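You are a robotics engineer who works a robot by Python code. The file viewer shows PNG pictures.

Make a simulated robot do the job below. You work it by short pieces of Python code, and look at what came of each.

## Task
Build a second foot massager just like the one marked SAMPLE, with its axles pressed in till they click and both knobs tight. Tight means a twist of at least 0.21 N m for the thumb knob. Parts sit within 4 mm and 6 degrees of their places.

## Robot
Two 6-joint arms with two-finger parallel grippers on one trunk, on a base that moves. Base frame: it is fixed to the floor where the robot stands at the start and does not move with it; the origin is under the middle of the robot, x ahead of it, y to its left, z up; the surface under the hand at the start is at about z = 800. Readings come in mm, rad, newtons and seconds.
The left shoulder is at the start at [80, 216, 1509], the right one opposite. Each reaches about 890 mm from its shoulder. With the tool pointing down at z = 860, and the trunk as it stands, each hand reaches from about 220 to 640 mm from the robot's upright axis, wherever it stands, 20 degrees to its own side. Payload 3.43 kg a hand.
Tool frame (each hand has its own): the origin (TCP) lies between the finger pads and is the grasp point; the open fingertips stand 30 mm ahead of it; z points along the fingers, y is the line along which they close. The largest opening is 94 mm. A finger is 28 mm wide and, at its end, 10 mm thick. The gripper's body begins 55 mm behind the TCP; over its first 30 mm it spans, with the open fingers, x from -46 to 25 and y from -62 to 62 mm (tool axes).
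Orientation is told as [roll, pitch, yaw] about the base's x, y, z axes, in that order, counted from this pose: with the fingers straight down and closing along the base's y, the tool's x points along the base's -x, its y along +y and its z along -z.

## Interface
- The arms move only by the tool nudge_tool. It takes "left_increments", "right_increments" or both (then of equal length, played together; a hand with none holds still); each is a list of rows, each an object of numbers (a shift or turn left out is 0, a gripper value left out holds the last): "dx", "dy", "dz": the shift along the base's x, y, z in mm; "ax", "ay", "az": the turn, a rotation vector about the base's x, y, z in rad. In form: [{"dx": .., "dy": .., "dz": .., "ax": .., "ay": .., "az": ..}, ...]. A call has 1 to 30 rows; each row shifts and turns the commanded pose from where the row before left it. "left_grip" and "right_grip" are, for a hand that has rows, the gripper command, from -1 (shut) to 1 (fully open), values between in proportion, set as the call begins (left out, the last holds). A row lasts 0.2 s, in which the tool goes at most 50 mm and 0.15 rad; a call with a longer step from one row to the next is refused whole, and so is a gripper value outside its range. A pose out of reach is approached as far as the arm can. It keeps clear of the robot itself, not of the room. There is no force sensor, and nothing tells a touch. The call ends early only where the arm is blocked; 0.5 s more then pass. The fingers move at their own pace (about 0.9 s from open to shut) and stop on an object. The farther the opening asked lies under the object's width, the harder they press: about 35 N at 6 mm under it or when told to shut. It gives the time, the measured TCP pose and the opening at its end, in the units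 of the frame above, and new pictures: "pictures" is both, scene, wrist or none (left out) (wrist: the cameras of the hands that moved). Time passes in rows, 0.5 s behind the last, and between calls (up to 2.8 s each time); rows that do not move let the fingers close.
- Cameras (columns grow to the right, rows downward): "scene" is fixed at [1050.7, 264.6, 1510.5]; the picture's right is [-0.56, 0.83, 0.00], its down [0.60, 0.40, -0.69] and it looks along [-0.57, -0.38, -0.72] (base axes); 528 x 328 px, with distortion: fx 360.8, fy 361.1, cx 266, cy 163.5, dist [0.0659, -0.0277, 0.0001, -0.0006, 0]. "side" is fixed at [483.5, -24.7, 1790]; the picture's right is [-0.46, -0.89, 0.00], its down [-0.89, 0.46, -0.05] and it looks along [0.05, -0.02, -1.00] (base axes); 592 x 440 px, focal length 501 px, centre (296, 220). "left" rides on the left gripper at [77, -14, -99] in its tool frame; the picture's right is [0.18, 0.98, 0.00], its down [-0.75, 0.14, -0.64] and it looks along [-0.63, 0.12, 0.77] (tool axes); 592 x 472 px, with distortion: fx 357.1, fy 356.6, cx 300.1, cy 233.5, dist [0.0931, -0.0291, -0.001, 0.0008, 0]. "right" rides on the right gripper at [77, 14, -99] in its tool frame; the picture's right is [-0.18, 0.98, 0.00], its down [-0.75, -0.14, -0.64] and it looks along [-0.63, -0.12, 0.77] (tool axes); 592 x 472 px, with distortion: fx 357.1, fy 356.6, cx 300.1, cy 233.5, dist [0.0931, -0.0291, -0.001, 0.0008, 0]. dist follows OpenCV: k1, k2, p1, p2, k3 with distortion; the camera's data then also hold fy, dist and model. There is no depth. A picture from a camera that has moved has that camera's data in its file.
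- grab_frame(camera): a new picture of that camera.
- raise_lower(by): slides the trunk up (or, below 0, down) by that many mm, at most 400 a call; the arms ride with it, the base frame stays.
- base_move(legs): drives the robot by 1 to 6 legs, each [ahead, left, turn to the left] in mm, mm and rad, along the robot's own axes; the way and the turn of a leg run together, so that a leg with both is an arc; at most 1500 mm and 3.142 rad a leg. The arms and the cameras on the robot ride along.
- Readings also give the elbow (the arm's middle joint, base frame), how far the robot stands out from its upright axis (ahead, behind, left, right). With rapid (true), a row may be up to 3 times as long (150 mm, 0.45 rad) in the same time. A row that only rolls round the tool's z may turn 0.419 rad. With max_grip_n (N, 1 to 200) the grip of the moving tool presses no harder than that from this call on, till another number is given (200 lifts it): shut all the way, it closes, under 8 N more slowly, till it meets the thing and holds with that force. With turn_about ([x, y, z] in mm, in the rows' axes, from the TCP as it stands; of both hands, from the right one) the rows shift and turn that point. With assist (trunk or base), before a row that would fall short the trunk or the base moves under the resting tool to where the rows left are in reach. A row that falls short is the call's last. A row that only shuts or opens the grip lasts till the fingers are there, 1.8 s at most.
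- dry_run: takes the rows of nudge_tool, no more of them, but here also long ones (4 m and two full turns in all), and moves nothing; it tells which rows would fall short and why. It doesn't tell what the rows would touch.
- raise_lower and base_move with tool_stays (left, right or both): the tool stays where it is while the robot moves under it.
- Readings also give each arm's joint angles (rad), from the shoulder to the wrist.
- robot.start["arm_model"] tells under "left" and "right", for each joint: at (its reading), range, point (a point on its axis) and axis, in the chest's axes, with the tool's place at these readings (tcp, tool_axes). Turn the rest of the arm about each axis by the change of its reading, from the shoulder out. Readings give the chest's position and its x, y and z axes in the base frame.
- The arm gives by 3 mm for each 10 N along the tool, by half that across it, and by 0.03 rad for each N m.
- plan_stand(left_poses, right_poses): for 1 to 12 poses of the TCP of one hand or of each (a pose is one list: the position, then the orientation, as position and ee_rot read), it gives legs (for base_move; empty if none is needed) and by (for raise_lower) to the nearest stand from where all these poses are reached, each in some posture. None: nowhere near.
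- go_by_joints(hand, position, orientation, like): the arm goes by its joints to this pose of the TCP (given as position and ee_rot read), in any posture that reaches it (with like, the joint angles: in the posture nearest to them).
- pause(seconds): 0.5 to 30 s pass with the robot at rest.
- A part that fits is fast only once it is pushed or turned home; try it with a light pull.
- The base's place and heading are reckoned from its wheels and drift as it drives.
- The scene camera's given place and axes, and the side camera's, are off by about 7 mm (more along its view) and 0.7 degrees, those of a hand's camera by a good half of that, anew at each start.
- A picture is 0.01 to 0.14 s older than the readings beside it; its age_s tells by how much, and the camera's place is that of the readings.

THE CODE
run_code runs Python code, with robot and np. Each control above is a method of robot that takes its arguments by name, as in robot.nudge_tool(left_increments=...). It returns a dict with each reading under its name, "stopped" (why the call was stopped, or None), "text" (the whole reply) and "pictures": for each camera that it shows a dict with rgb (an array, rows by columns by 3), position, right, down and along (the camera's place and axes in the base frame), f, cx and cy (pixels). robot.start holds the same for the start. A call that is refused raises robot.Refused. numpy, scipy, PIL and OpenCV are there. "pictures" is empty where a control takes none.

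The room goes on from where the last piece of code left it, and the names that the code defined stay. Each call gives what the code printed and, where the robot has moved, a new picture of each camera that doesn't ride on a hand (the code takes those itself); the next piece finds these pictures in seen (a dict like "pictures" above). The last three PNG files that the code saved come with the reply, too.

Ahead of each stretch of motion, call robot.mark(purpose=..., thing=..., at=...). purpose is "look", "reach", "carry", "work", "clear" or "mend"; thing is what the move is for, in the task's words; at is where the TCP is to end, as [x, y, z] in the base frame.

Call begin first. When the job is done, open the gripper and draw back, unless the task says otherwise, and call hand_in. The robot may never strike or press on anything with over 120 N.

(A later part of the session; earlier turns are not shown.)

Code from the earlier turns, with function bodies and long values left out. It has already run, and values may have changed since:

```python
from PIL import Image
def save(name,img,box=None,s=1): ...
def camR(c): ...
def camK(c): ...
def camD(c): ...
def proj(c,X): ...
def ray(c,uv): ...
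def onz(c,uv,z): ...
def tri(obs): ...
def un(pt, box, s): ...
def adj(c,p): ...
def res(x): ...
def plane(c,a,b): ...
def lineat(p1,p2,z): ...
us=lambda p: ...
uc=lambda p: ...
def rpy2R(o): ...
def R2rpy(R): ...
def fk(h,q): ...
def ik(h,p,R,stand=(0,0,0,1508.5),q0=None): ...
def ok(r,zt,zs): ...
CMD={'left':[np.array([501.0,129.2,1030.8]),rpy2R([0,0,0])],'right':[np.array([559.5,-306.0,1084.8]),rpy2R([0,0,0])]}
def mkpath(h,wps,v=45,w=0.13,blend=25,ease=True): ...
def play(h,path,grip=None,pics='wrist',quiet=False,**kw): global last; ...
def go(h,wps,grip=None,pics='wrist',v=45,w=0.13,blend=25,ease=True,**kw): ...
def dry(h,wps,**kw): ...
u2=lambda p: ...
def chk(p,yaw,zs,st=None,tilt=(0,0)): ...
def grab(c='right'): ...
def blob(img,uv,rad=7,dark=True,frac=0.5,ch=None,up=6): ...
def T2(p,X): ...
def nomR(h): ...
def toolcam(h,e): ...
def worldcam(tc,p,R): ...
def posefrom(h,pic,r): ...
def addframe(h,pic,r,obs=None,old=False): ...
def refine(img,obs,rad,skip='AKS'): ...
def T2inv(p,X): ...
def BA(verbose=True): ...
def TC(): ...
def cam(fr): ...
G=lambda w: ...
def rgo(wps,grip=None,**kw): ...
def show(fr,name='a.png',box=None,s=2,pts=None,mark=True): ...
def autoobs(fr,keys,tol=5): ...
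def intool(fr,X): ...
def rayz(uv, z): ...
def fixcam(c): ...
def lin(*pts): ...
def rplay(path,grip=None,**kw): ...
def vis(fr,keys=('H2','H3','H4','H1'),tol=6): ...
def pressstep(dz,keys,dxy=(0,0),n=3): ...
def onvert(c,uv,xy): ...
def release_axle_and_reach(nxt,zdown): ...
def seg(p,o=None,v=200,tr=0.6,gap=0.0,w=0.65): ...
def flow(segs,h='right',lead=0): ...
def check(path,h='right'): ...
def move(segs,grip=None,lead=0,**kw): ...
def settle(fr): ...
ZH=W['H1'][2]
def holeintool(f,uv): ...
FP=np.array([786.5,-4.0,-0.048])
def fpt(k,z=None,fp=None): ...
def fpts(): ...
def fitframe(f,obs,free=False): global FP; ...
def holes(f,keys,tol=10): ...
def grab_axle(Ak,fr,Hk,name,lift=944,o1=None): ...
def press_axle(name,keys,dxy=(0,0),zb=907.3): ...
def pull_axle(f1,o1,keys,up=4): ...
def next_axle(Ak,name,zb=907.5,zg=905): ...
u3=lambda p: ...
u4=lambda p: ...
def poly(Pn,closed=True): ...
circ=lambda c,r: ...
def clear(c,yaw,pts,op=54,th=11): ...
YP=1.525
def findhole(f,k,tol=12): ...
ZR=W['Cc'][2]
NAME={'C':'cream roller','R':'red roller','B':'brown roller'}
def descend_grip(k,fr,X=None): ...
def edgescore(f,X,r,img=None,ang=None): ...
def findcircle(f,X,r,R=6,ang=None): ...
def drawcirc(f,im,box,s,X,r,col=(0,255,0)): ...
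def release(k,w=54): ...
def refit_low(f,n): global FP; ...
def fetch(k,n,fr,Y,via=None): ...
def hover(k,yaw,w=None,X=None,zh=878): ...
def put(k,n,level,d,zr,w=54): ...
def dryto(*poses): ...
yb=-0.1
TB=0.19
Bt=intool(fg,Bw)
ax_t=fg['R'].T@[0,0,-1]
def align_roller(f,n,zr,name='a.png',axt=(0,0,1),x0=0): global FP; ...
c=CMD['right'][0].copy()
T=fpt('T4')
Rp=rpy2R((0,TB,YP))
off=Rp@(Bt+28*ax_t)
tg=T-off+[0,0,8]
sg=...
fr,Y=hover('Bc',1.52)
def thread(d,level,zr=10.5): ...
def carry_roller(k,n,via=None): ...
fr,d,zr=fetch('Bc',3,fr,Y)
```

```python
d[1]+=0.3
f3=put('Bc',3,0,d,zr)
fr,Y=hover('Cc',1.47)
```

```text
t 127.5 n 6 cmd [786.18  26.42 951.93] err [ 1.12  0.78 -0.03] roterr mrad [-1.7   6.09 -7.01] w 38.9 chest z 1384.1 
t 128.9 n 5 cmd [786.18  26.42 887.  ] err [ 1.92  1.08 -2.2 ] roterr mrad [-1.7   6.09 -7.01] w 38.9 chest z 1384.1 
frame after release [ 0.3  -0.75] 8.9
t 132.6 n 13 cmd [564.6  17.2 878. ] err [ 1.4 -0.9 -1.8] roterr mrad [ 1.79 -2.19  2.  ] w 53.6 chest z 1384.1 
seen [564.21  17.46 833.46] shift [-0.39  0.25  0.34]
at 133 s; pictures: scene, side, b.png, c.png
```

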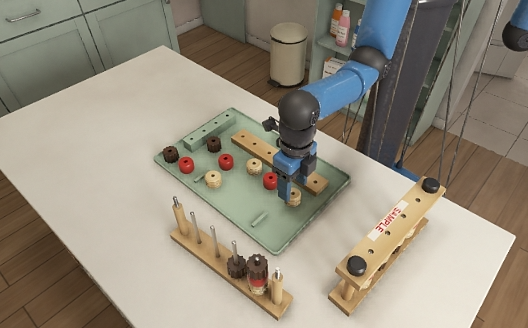

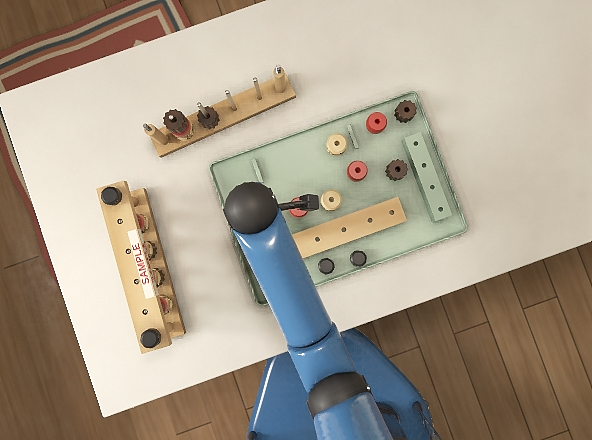

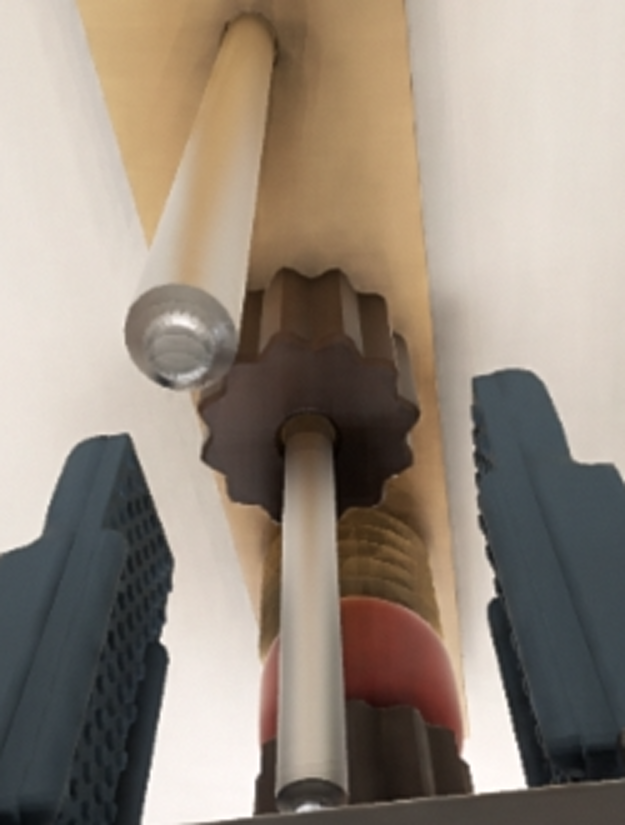

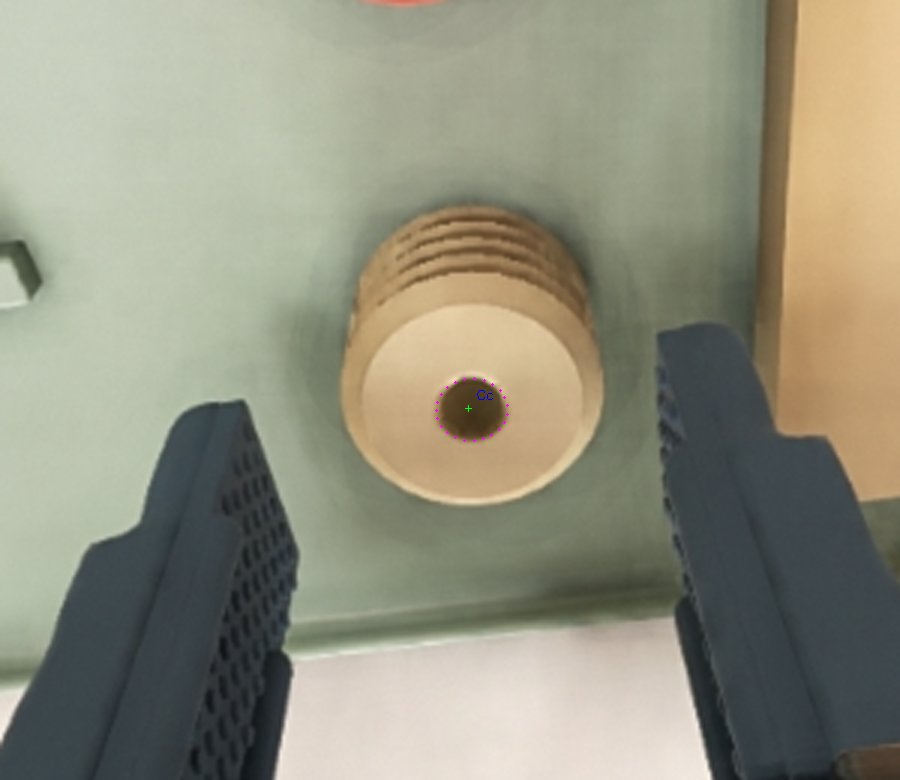

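```python
def carry_roller(k,n,via=None):
    c=CMD['right'][0].copy(); T=fpt('T%d'%n); y0=R2rpy(CMD['right'][1])[2]
    robot.mark(purpose='carry',thing=NAME[k[0]],at=[T[0],T[1],890])
    p0=np.array([c[0],c[1],892]); p1=np.array([T[0]-65,T[1]+3,977]); L=np.linalg.norm((p1-p0)[:2])
    sg=[seg(p0,v=140,tr=.4,gap=0.3)]
    if L>140:
        a=1-100/L; pm=p0+(p1-p0)*a; pm[2]=912; sg+=[seg(pm,(0,0,y0+(YP-y0)*min(1,a*1.1)),v=190,tr=.6,w=.7)]
    sg+=[seg(p1,(0,0,YP),v=190,tr=.6,gap=0.45,w=.7),seg((T[0]-1,T[1]-.3,972),v=130,tr=.6)]
    return move(sg)
fr,d,zr=fetch('Cc',3,fr,Y)
```

```text
roller seen at [564.21  17.46 833.46] shift [-0.39  0.25  0.34]
t 135.2 n 1 cmd [563.67  18.57 845.73] err [ 1.23 -0.27 -0.93] roterr mrad [ 1.79 -2.19  2.  ] w 38.9 chest z 1384.1 
t 138.5 n 14 cmd [786.37  25.59 972.  ] err [ 1.23 -0.29 -0.4 ] roterr mrad [ 0.09  2.   -1.  ] w 38.9 chest z 1384.1 
frame shift [0.6  0.15] score 6.8 bore in tool [ 0.26 -0.32 11.66] size [ 8.9 10.8] need [ 0.63  0.75 -8.7 ]
at 138 s; pictures: scene, side, a.png
```

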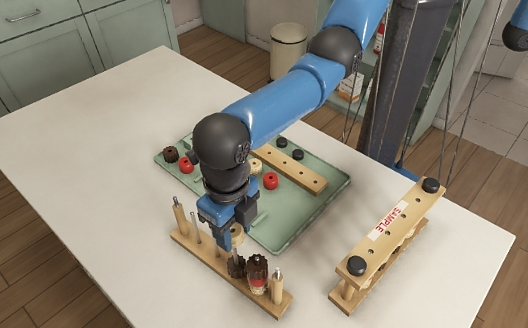

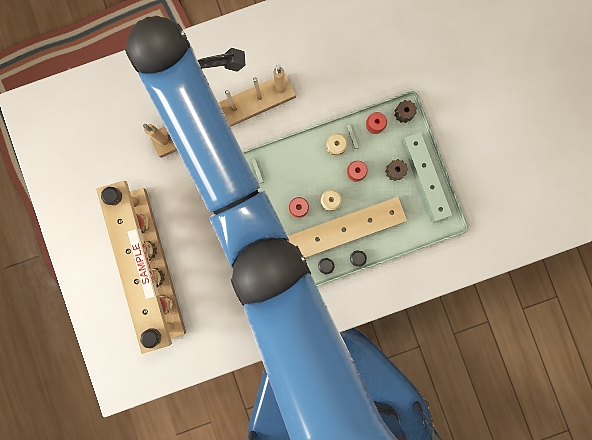

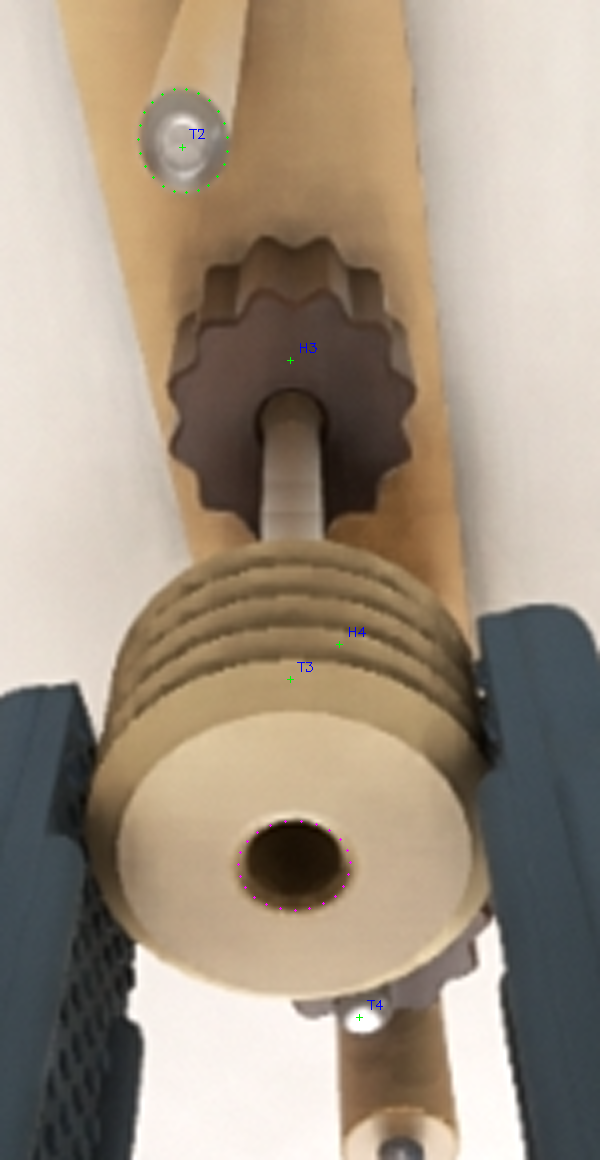

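```python
f3=put('Cc',3,1,d,zr)
fr,Y=hover('Rc',1.46)
```

```text
t 140.0 n 6 cmd [787.    26.34 954.8 ] err [-0.1   0.06 -0.9 ] roterr mrad [ 0.09  2.   -1.  ] w 38.9 chest z 1384.1 
t 141.4 n 5 cmd [787.    26.34 889.15] err [ 1.   -0.64 -2.25] roterr mrad [ 0.09  2.   -1.  ] w 38.9 chest z 1384.1 
frame after release [-0.6  0.6] 8.8
t 145.5 n 14 cmd [553.65 -53.91 878.  ] err [ 0.75 -0.49 -1.3 ] roterr mrad [-1.1  -0.88 -1.  ] w 53.8 chest z 1384.1 
seen [552.42 -52.88 833.46] shift [-1.23  1.03  0.36]
at 145 s; pictures: scene, side, b.png, c.png
```

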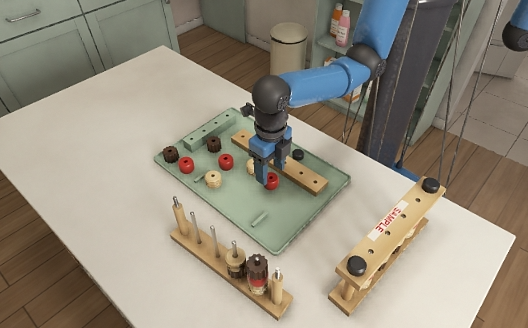

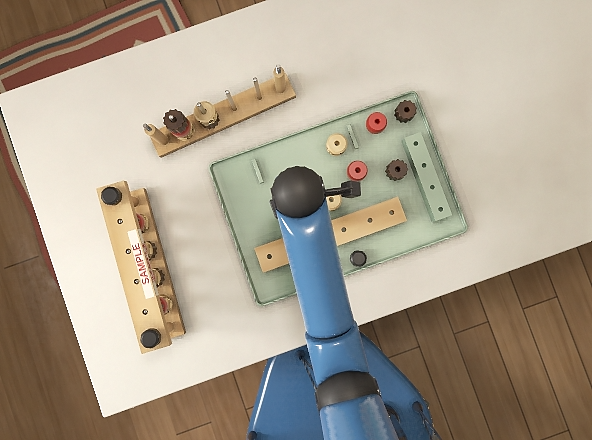

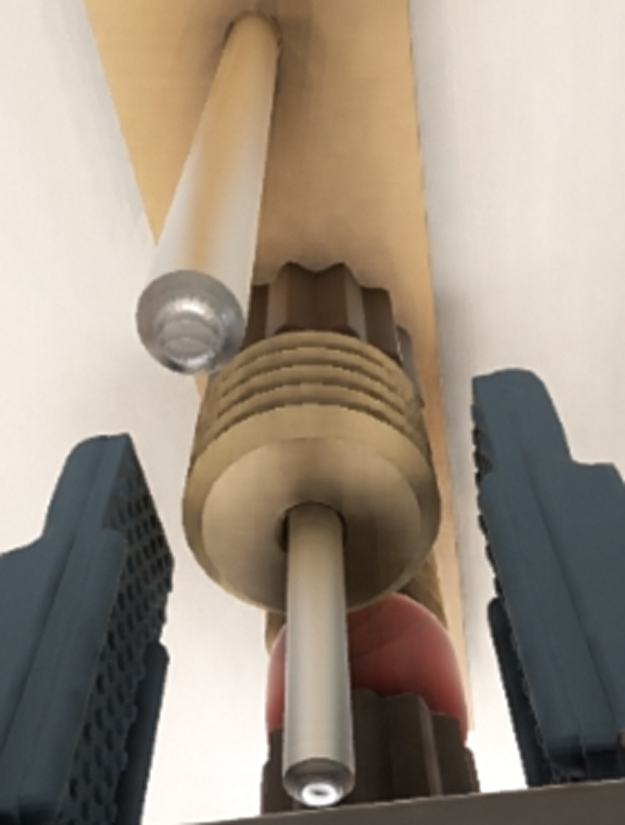

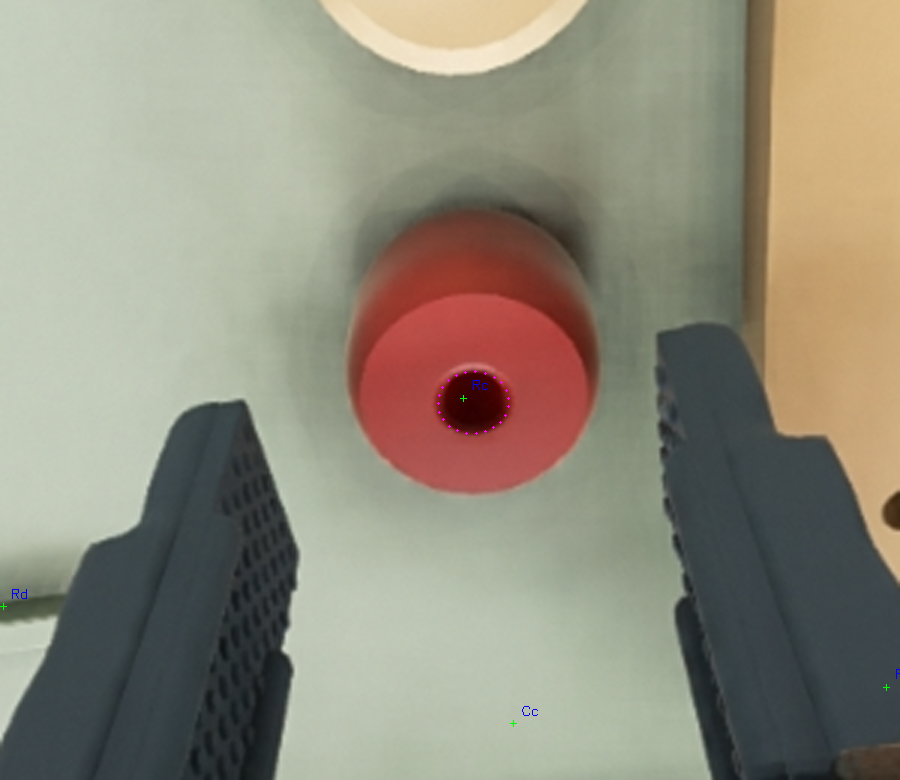

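```python
fr,d,zr=fetch('Rc',3,fr,Y)
```

```text
roller seen at [552.42 -52.88 833.46] shift [-1.23  1.03  0.36]
t 147.9 n 1 cmd [552.29 -53.17 844.96] err [ 0.61 -0.53 -1.76] roterr mrad [-1.1  -0.88 -1.  ] w 38.3 chest z 1384.1 
t 151.3 n 15 cmd [786.37  26.34 972.  ] err [ 1.93 -1.24 -1.5 ] roterr mrad [ 0.14  3.   -5.  ] w 38.3 chest z 1384.1 
frame shift [-0.15 -0.9 ] score 6.7 bore in tool [ 0.59 -0.12  9.38] size [ 9.1 11.3] need [-0.47  0.55 -9.96]
at 151 s; pictures: scene, side, a.png
```

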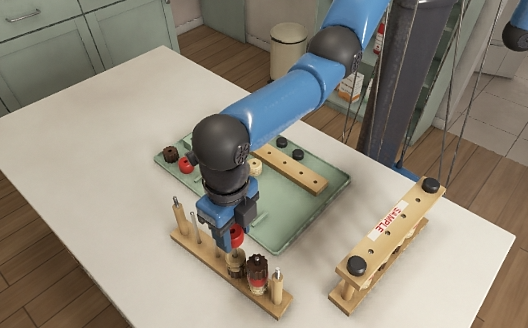

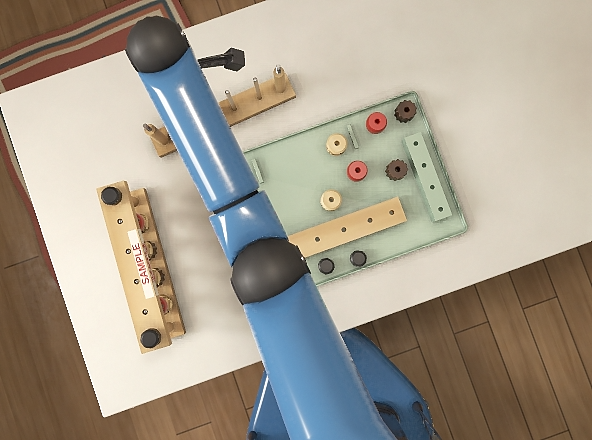

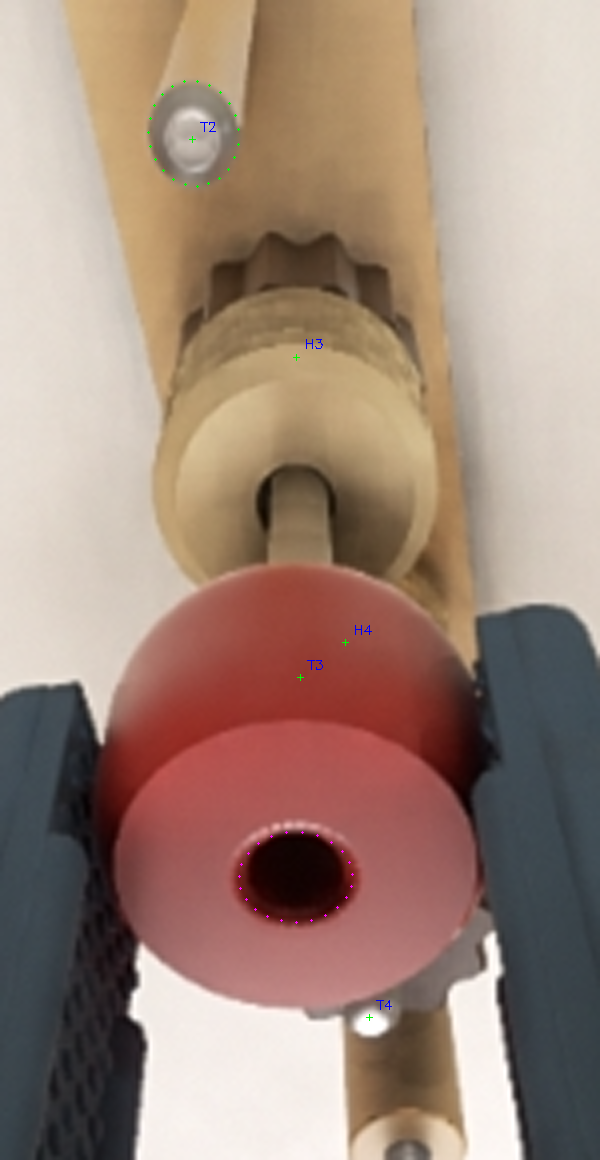

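```python
d[1]+=0.3
f3=put('Rc',3,2,d,zr)
fr,Y=hover('Bb',1.42)
```

```text
t 152.7 n 6 cmd [785.9   27.19 953.54] err [ 0.9  -0.59 -2.94] roterr mrad [-1.85  3.09 -5.  ] w 38.3 chest z 1383.9 
t 153.7 n 4 cmd [785.9   27.19 916.47] err [ 0.2  -0.39 -0.67] roterr mrad [-1.09 -1.95 -3.  ] w 38.3 chest z 1384.6 
frame after release [-0.45  0.3 ] 8.9
t 158.4 n 17 cmd [ 533.41 -256.39  878.  ] err [0.09 0.49 0.5 ] roterr mrad [-1.24  5.24  4.99] w 54.4 chest z 1383.8 
seen [ 532.83 -255.59  833.46] shift [-0.58  0.8   0.32]
at 158 s; pictures: scene, side, b.png, c.png
```

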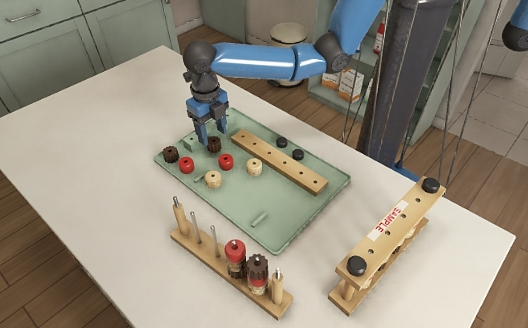

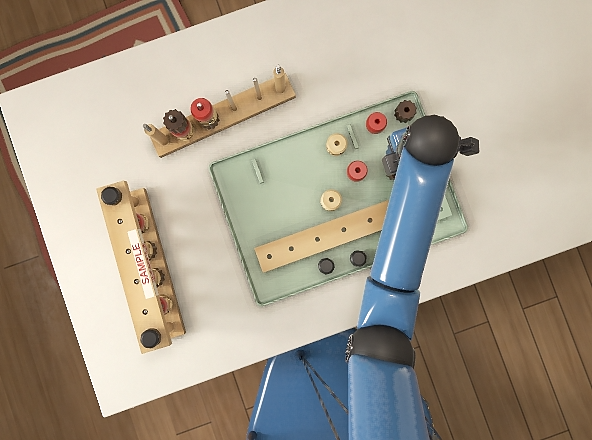

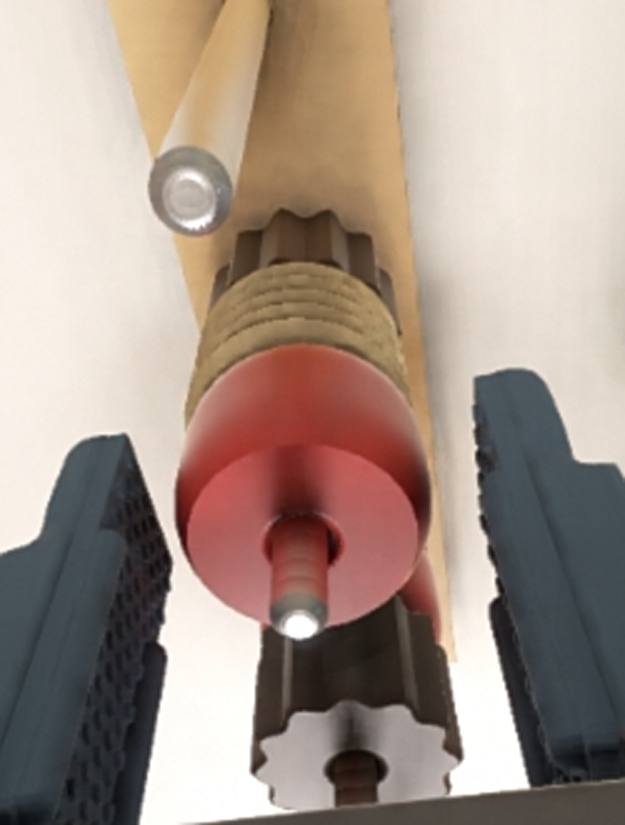

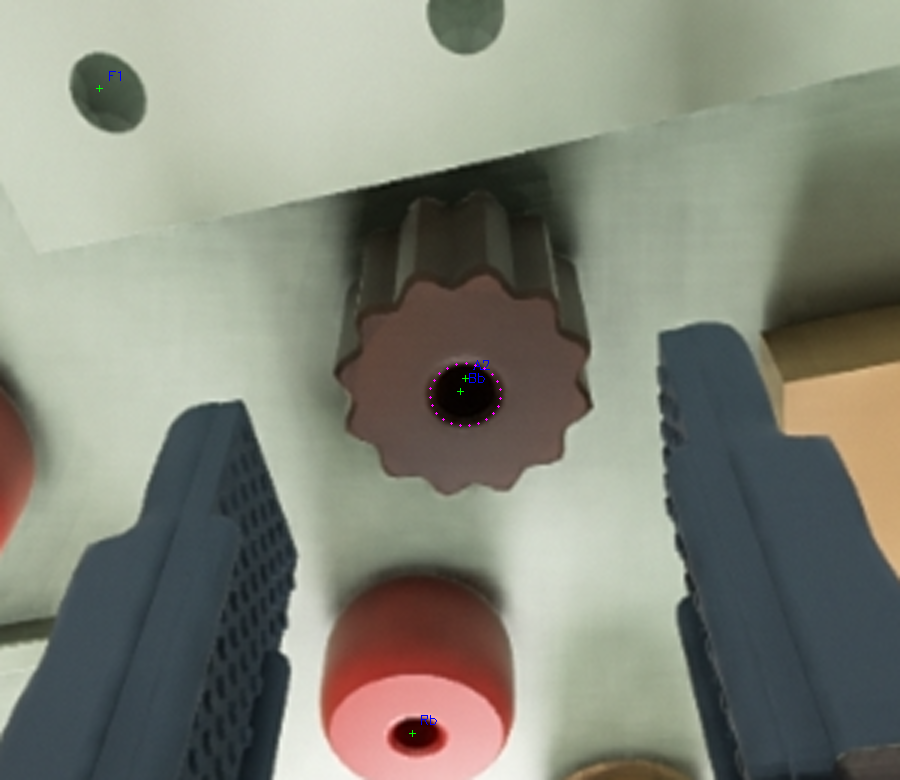

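```python
fr,d,zr=fetch('Bb',2,fr,Y)
```

```text
roller seen at [ 532.83 -255.59  833.46] shift [-0.58  0.8   0.32]
t 160.5 n 1 cmd [ 532.82 -256.31  844.96] err [ 1.18  0.51 -0.86] roterr mrad [-1.24  5.24  4.99] w 37.8 chest z 1383.8 
t 164.4 n 18 cmd [783.28 -28.2  972.  ] err [ 1.62 -0.9  -2.5 ] roterr mrad [ 2.05  0.9  -5.  ] w 37.8 chest z 1383.8 
frame shift [-0.15  0.  ] score 7.9 bore in tool [-0.27 -0.11 10.52] size [ 9.1 12. ] need [-0.7   0.6  -8.32]
at 164 s; pictures: scene, side, a.png
```

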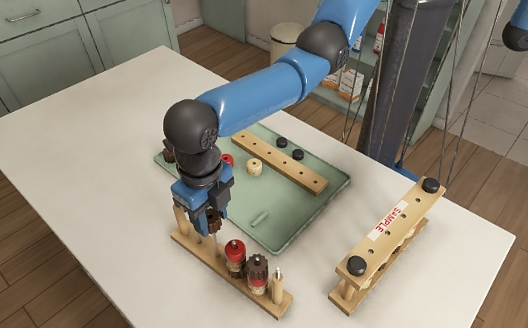

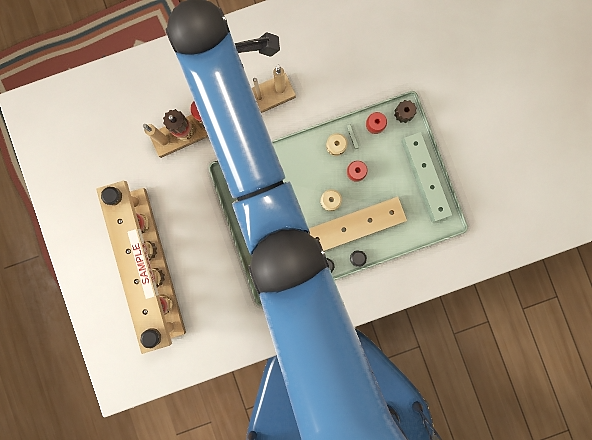

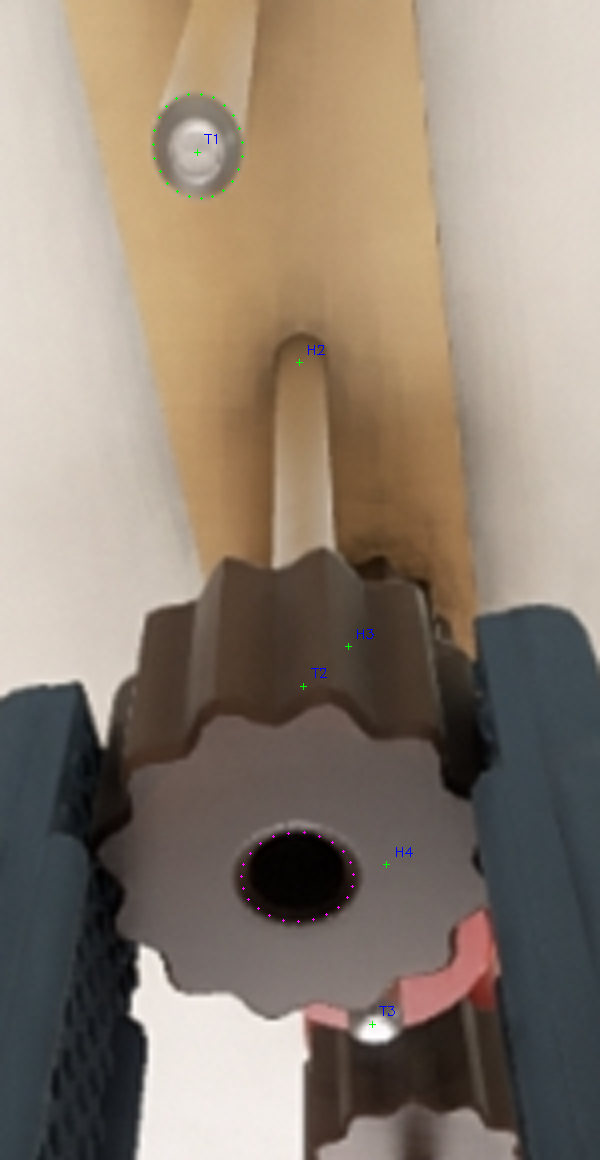

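```python
d[1]+=0.3
f3=put('Bb',2,0,d,zr)
fr,Y=hover('Ca',1.5)
```

```text
t 165.9 n 6 cmd [782.58 -27.3  955.18] err [ 2.12 -0.8  -1.48] roterr mrad [ 0.05  1.   -5.  ] w 37.8 chest z 1383.8 
t 167.3 n 6 cmd [782.58 -27.3  887.  ] err [ 0.82 -1.2  -1.8 ] roterr mrad [ 0.05  1.   -5.  ] w 37.8 chest z 1384.4 
frame after release [1.5 0.6] 8.9
t 171.5 n 13 cmd [ 630.67 -175.44  878.  ] err [ 0.93  0.44 -2.3 ] roterr mrad [1.21 2.92 3.  ] w 54.0 chest z 1384.4 
seen [ 630.06 -174.4   833.46] shift [-0.61  1.04  0.42]
at 171 s; pictures: scene, side, b.png, c.png
```

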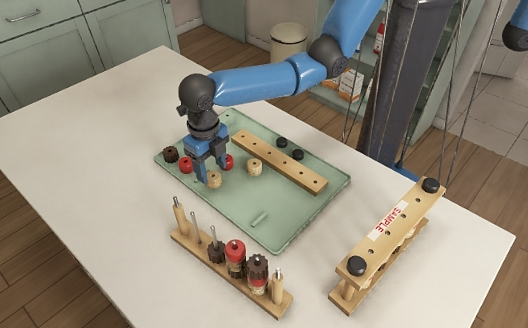

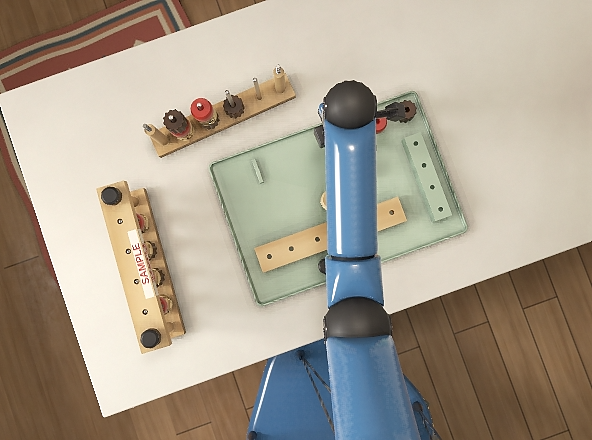

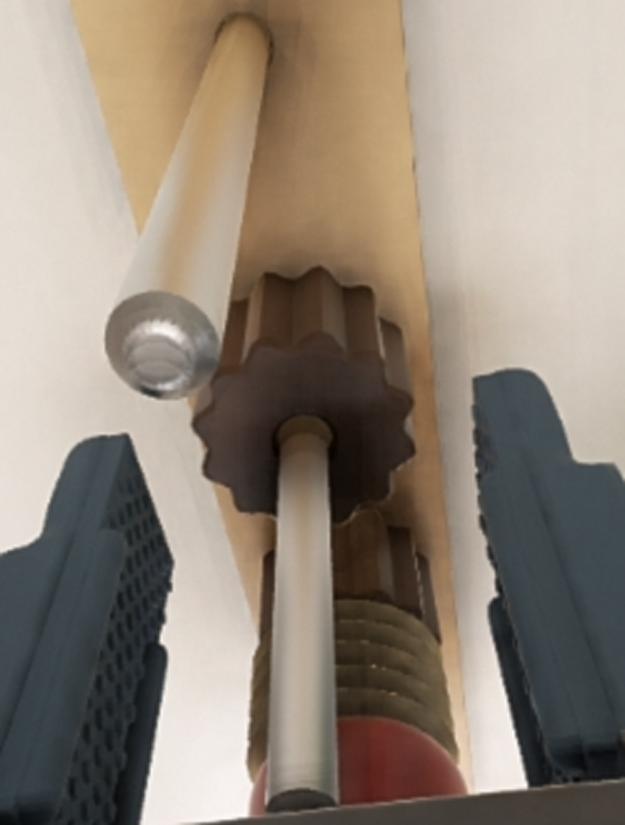

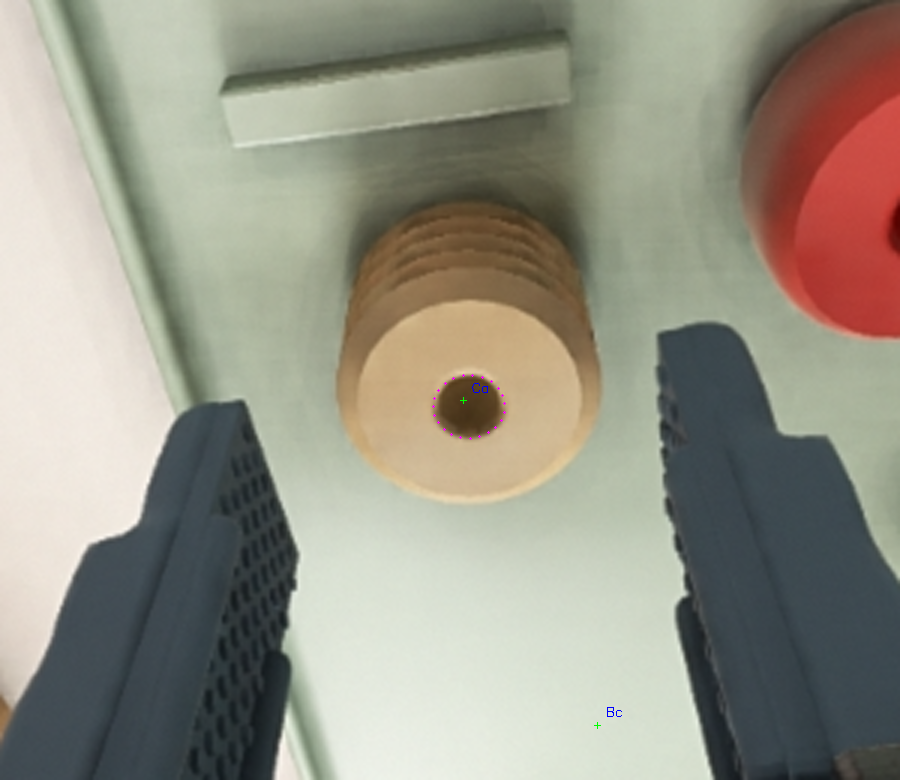

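```python
Y=Y+[0.5,0,0]
fr,d,zr=fetch('Ca',2,fr,Y)
```

```text
roller seen at [ 630.56 -174.4   833.46] shift [-0.11  1.04  0.42]
t 173.8 n 1 cmd [ 630.17 -175.11  845.96] err [ 0.53 -0.49 -0.86] roterr mrad [ 2.28  3.85 -1.  ] w 38.0 chest z 1384.4 
t 177.2 n 15 cmd [784.63 -27.6  972.  ] err [ 1.77 -1.2  -2.7 ] roterr mrad [ 1.95 -1.09 -2.  ] w 38.0 chest z 1384.4 
frame shift [-1.35 -0.3 ] score 6.9 bore in tool [-0.57 -0.21 12.33] size [ 8.8 10.5] need [-2.01  0.1  -5.84]
at 177 s; pictures: scene, side, a.png
```

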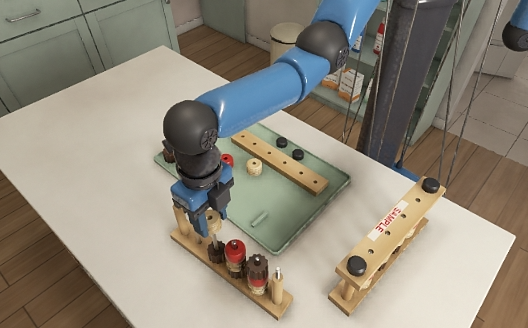

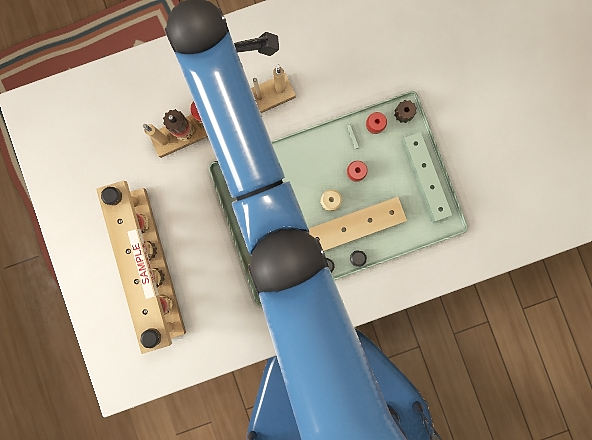

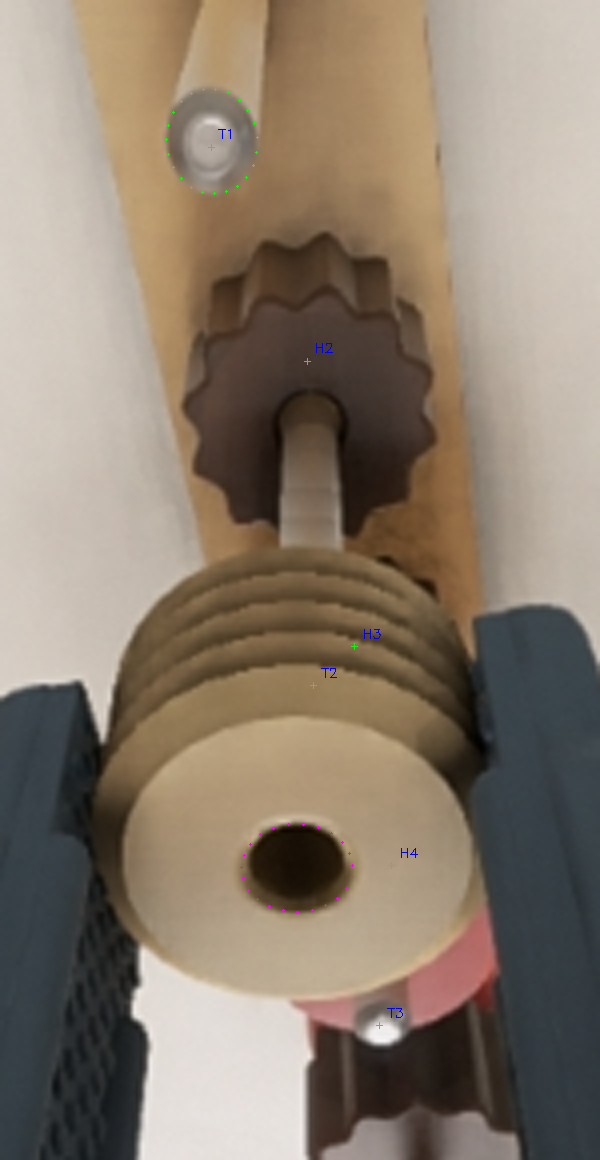

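```python
d[1]+=0.3
f3=put('Ca',2,1,d,zr)
fr,Y=hover('Rb',1.6)
```

```text
t 178.5 n 6 cmd [782.62 -27.2  957.66] err [ 0.78 -1.5  -1.36] roterr mrad [ 1.95 -1.09 -2.  ] w 38.0 chest z 1384.4 
t 180.2 n 6 cmd [782.62 -27.2  889.82] err [ 1.08 -1.1  -1.72] roterr mrad [ 1.95 -1.09 -2.  ] w 38.0 chest z 1384.4 
frame after release [ 0.75 -0.3 ] 9.2
t 184.4 n 15 cmd [ 566.48 -187.23  878.  ] err [ 0.12  0.83 -1.3 ] roterr mrad [ 2.89  4.08 -2.99] w 53.8 chest z 1384.4 
seen [ 565.45 -186.05  833.46] shift [-1.03  1.19  0.4 ]
at 184 s; pictures: scene, side, b.png, c.png
```

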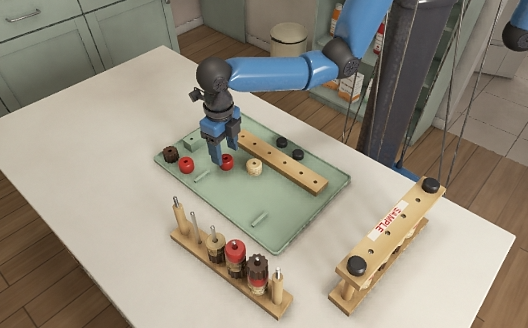

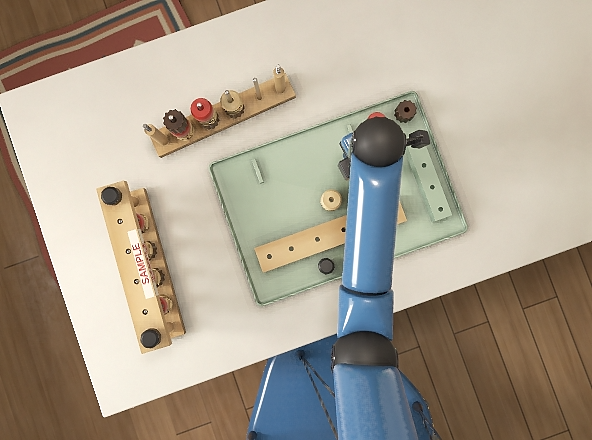

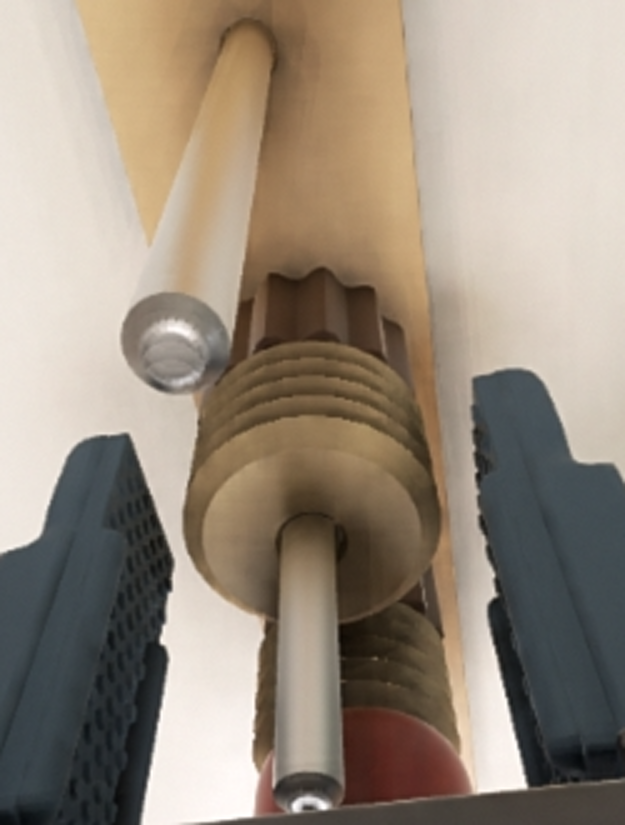

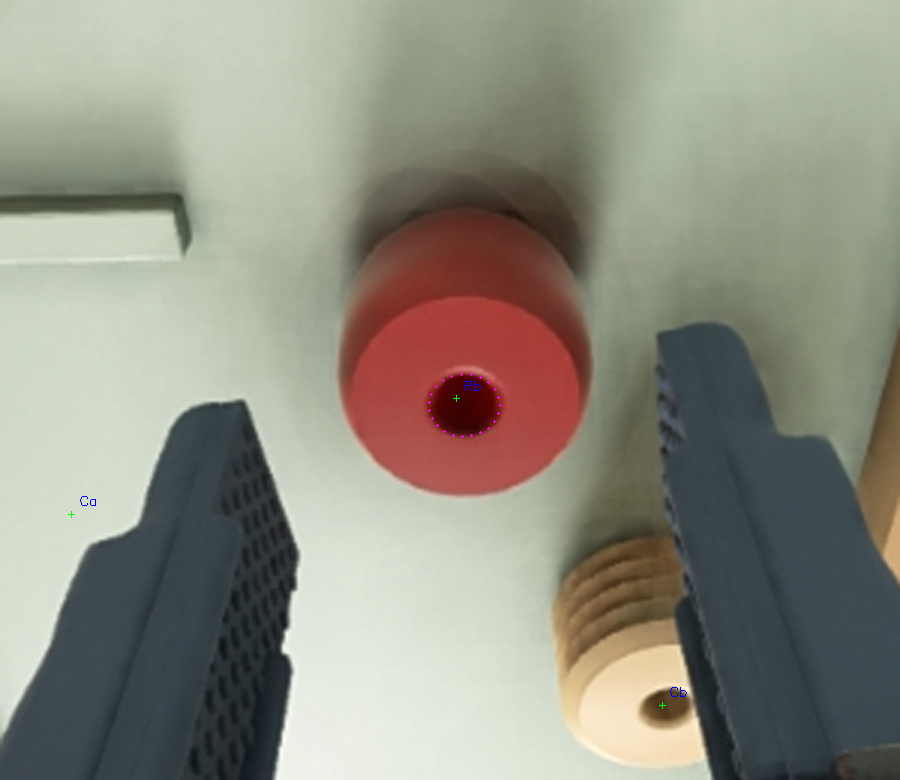

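```python
fr,d,zr=fetch('Rb',2,fr,Y)
```

```text
roller seen at [ 565.45 -186.05  833.46] shift [-1.03  1.19  0.4 ]
t 186.5 n 1 cmd [ 566.18 -186.72  845.6 ] err [ 1.22 -0.98 -2.9 ] roterr mrad [ 2.89  4.08 -2.99] w 37.7 chest z 1384.4 
t 190.0 n 16 cmd [784.03 -28.2  972.  ] err [ 1.77  0.8  -2.7 ] roterr mrad [-1.04 -0.95  0.  ] w 37.7 chest z 1384.4 
frame shift [-0.3   0.45] score 7.2 bore in tool [ 0.69 -0.11  9.74] size [ 9.  11.2] need [-0.7   0.27 -8.12]
at 190 s; pictures: scene, side, a.png
```

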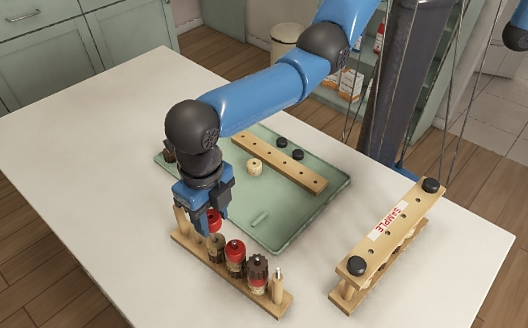

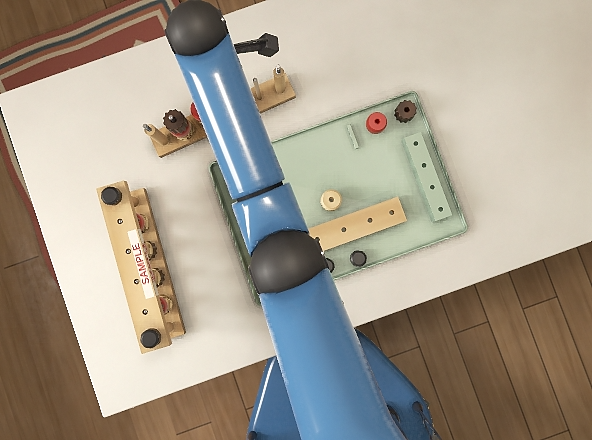

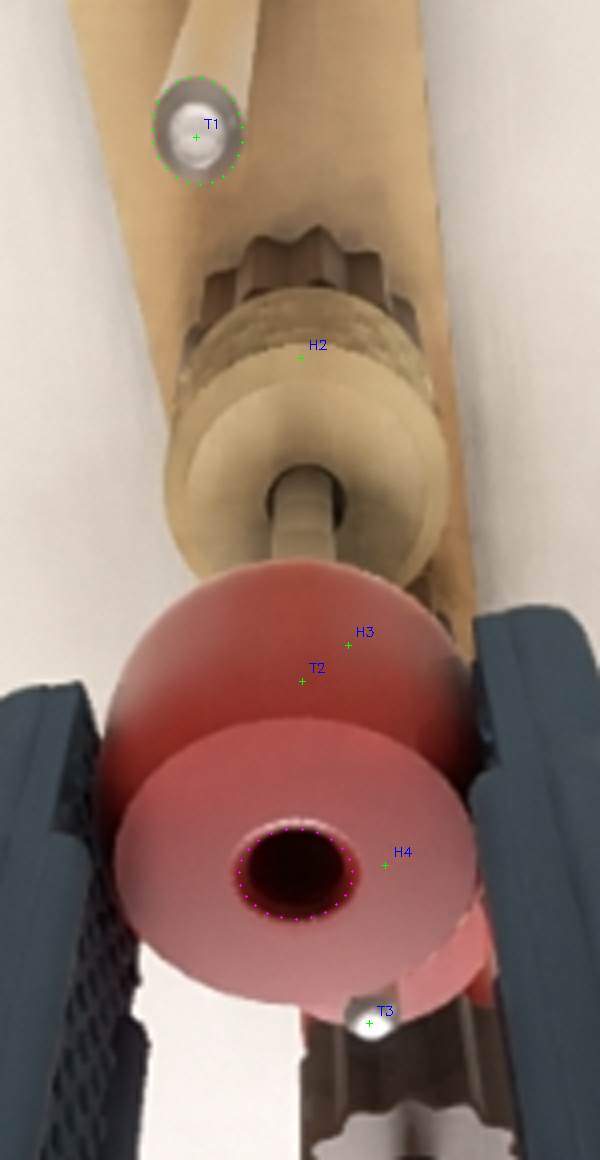

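```python
d[1]+=0.3
f3=put('Rb',2,2,d,zr)
fr,Y=hover('Cb',0.35)
```

```text
t 191.7 n 6 cmd [783.33 -27.64 955.38] err [ 0.37  0.74 -2.08] roterr mrad [-2.    0.09 -0.  ] w 37.7 chest z 1384.4 
t 192.8 n 4 cmd [783.33 -27.64 916.84] err [ 1.57 -0.16 -1.34] roterr mrad [-1.    0.05  0.  ] w 37.7 chest z 1384.1 
frame after release [-0.15  0.3 ] 8.0
t 197.3 n 16 cmd [ 538.35 -116.34  878.  ] err [ 1.15 -0.66 -2.2 ] roterr mrad [ 1.02 -2.82 -4.  ] w 53.6 chest z 1385.1 
no hole (array([306.09, 157.73]), (40.816426595052086, 42.287208557128906, 31.35015106201172))
at 197 s; pictures: scene, side, b.png, c.png
```

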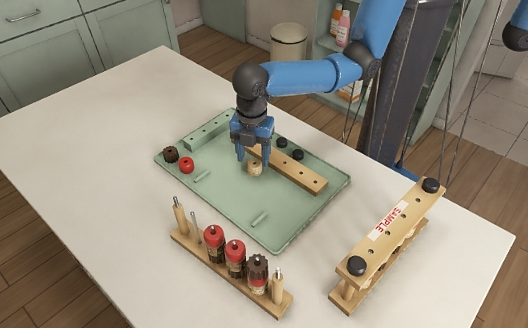

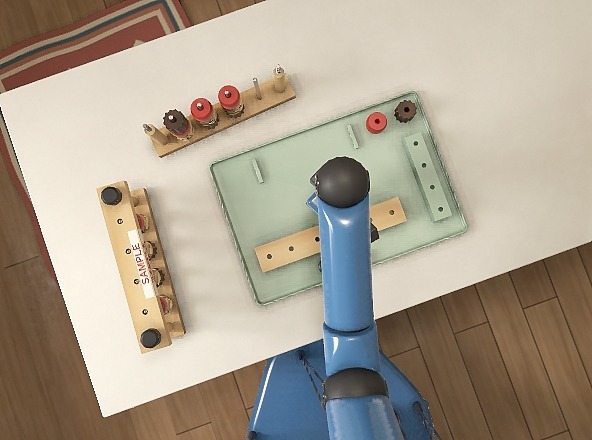

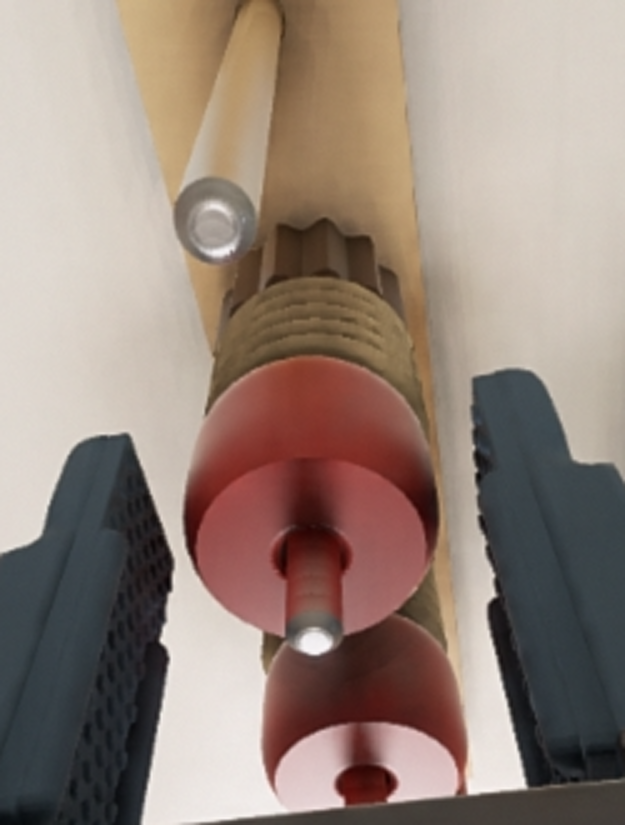

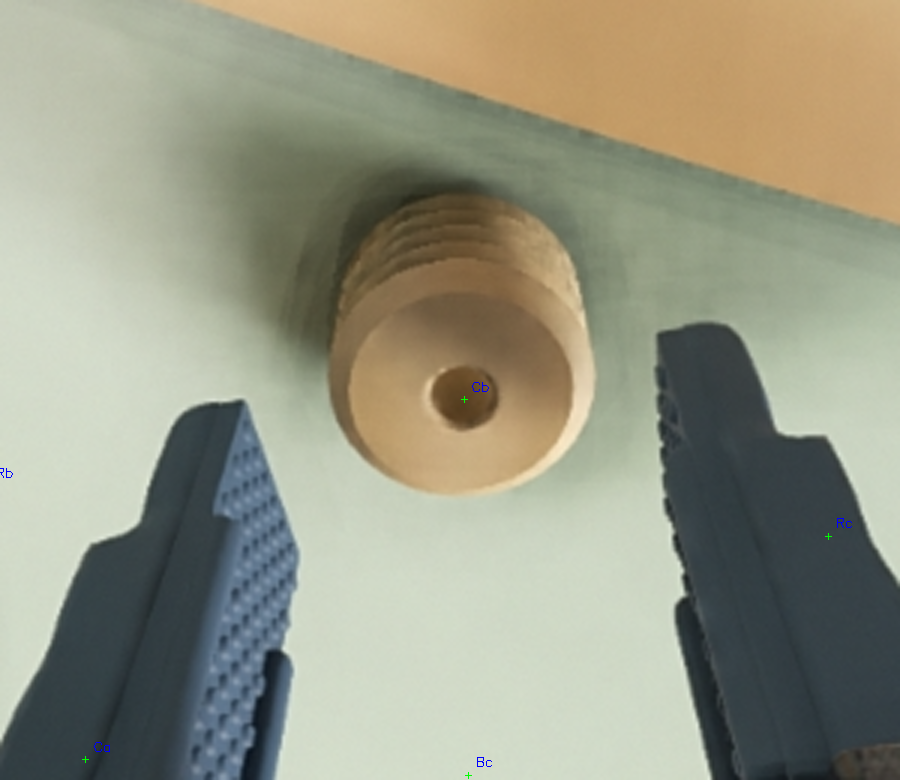

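```python
Y=onz(cam(fr),un((462,398),(150,40),3),ZR)[0]
fr,d,zr=fetch('Cb',1,fr,Y)
```

```text
roller seen at [ 537.96 -116.68  833.46] shift [-0.39 -0.34  0.33]
t 199.5 n 1 cmd [ 537.39 -116.58  845.85] err [ 0.71 -0.22 -1.75] roterr mrad [-0.6  -1.28 -2.  ] w 38.0 chest z 1385.1 
t 203.4 n 18 cmd [781.09 -81.39 972.  ] err [ 2.01  0.49 -1.5 ] roterr mrad [ 0.29  5.99 -4.  ] w 38.0 chest z 1385.1 
frame shift [ 0.   -1.35] score 6.6 bore in tool [ 0.36 -0.12 10.58] size [ 8.8 10.7] need [-1.23 -1.87 -8.74]
at 203 s; pictures: scene, side, a.png
```

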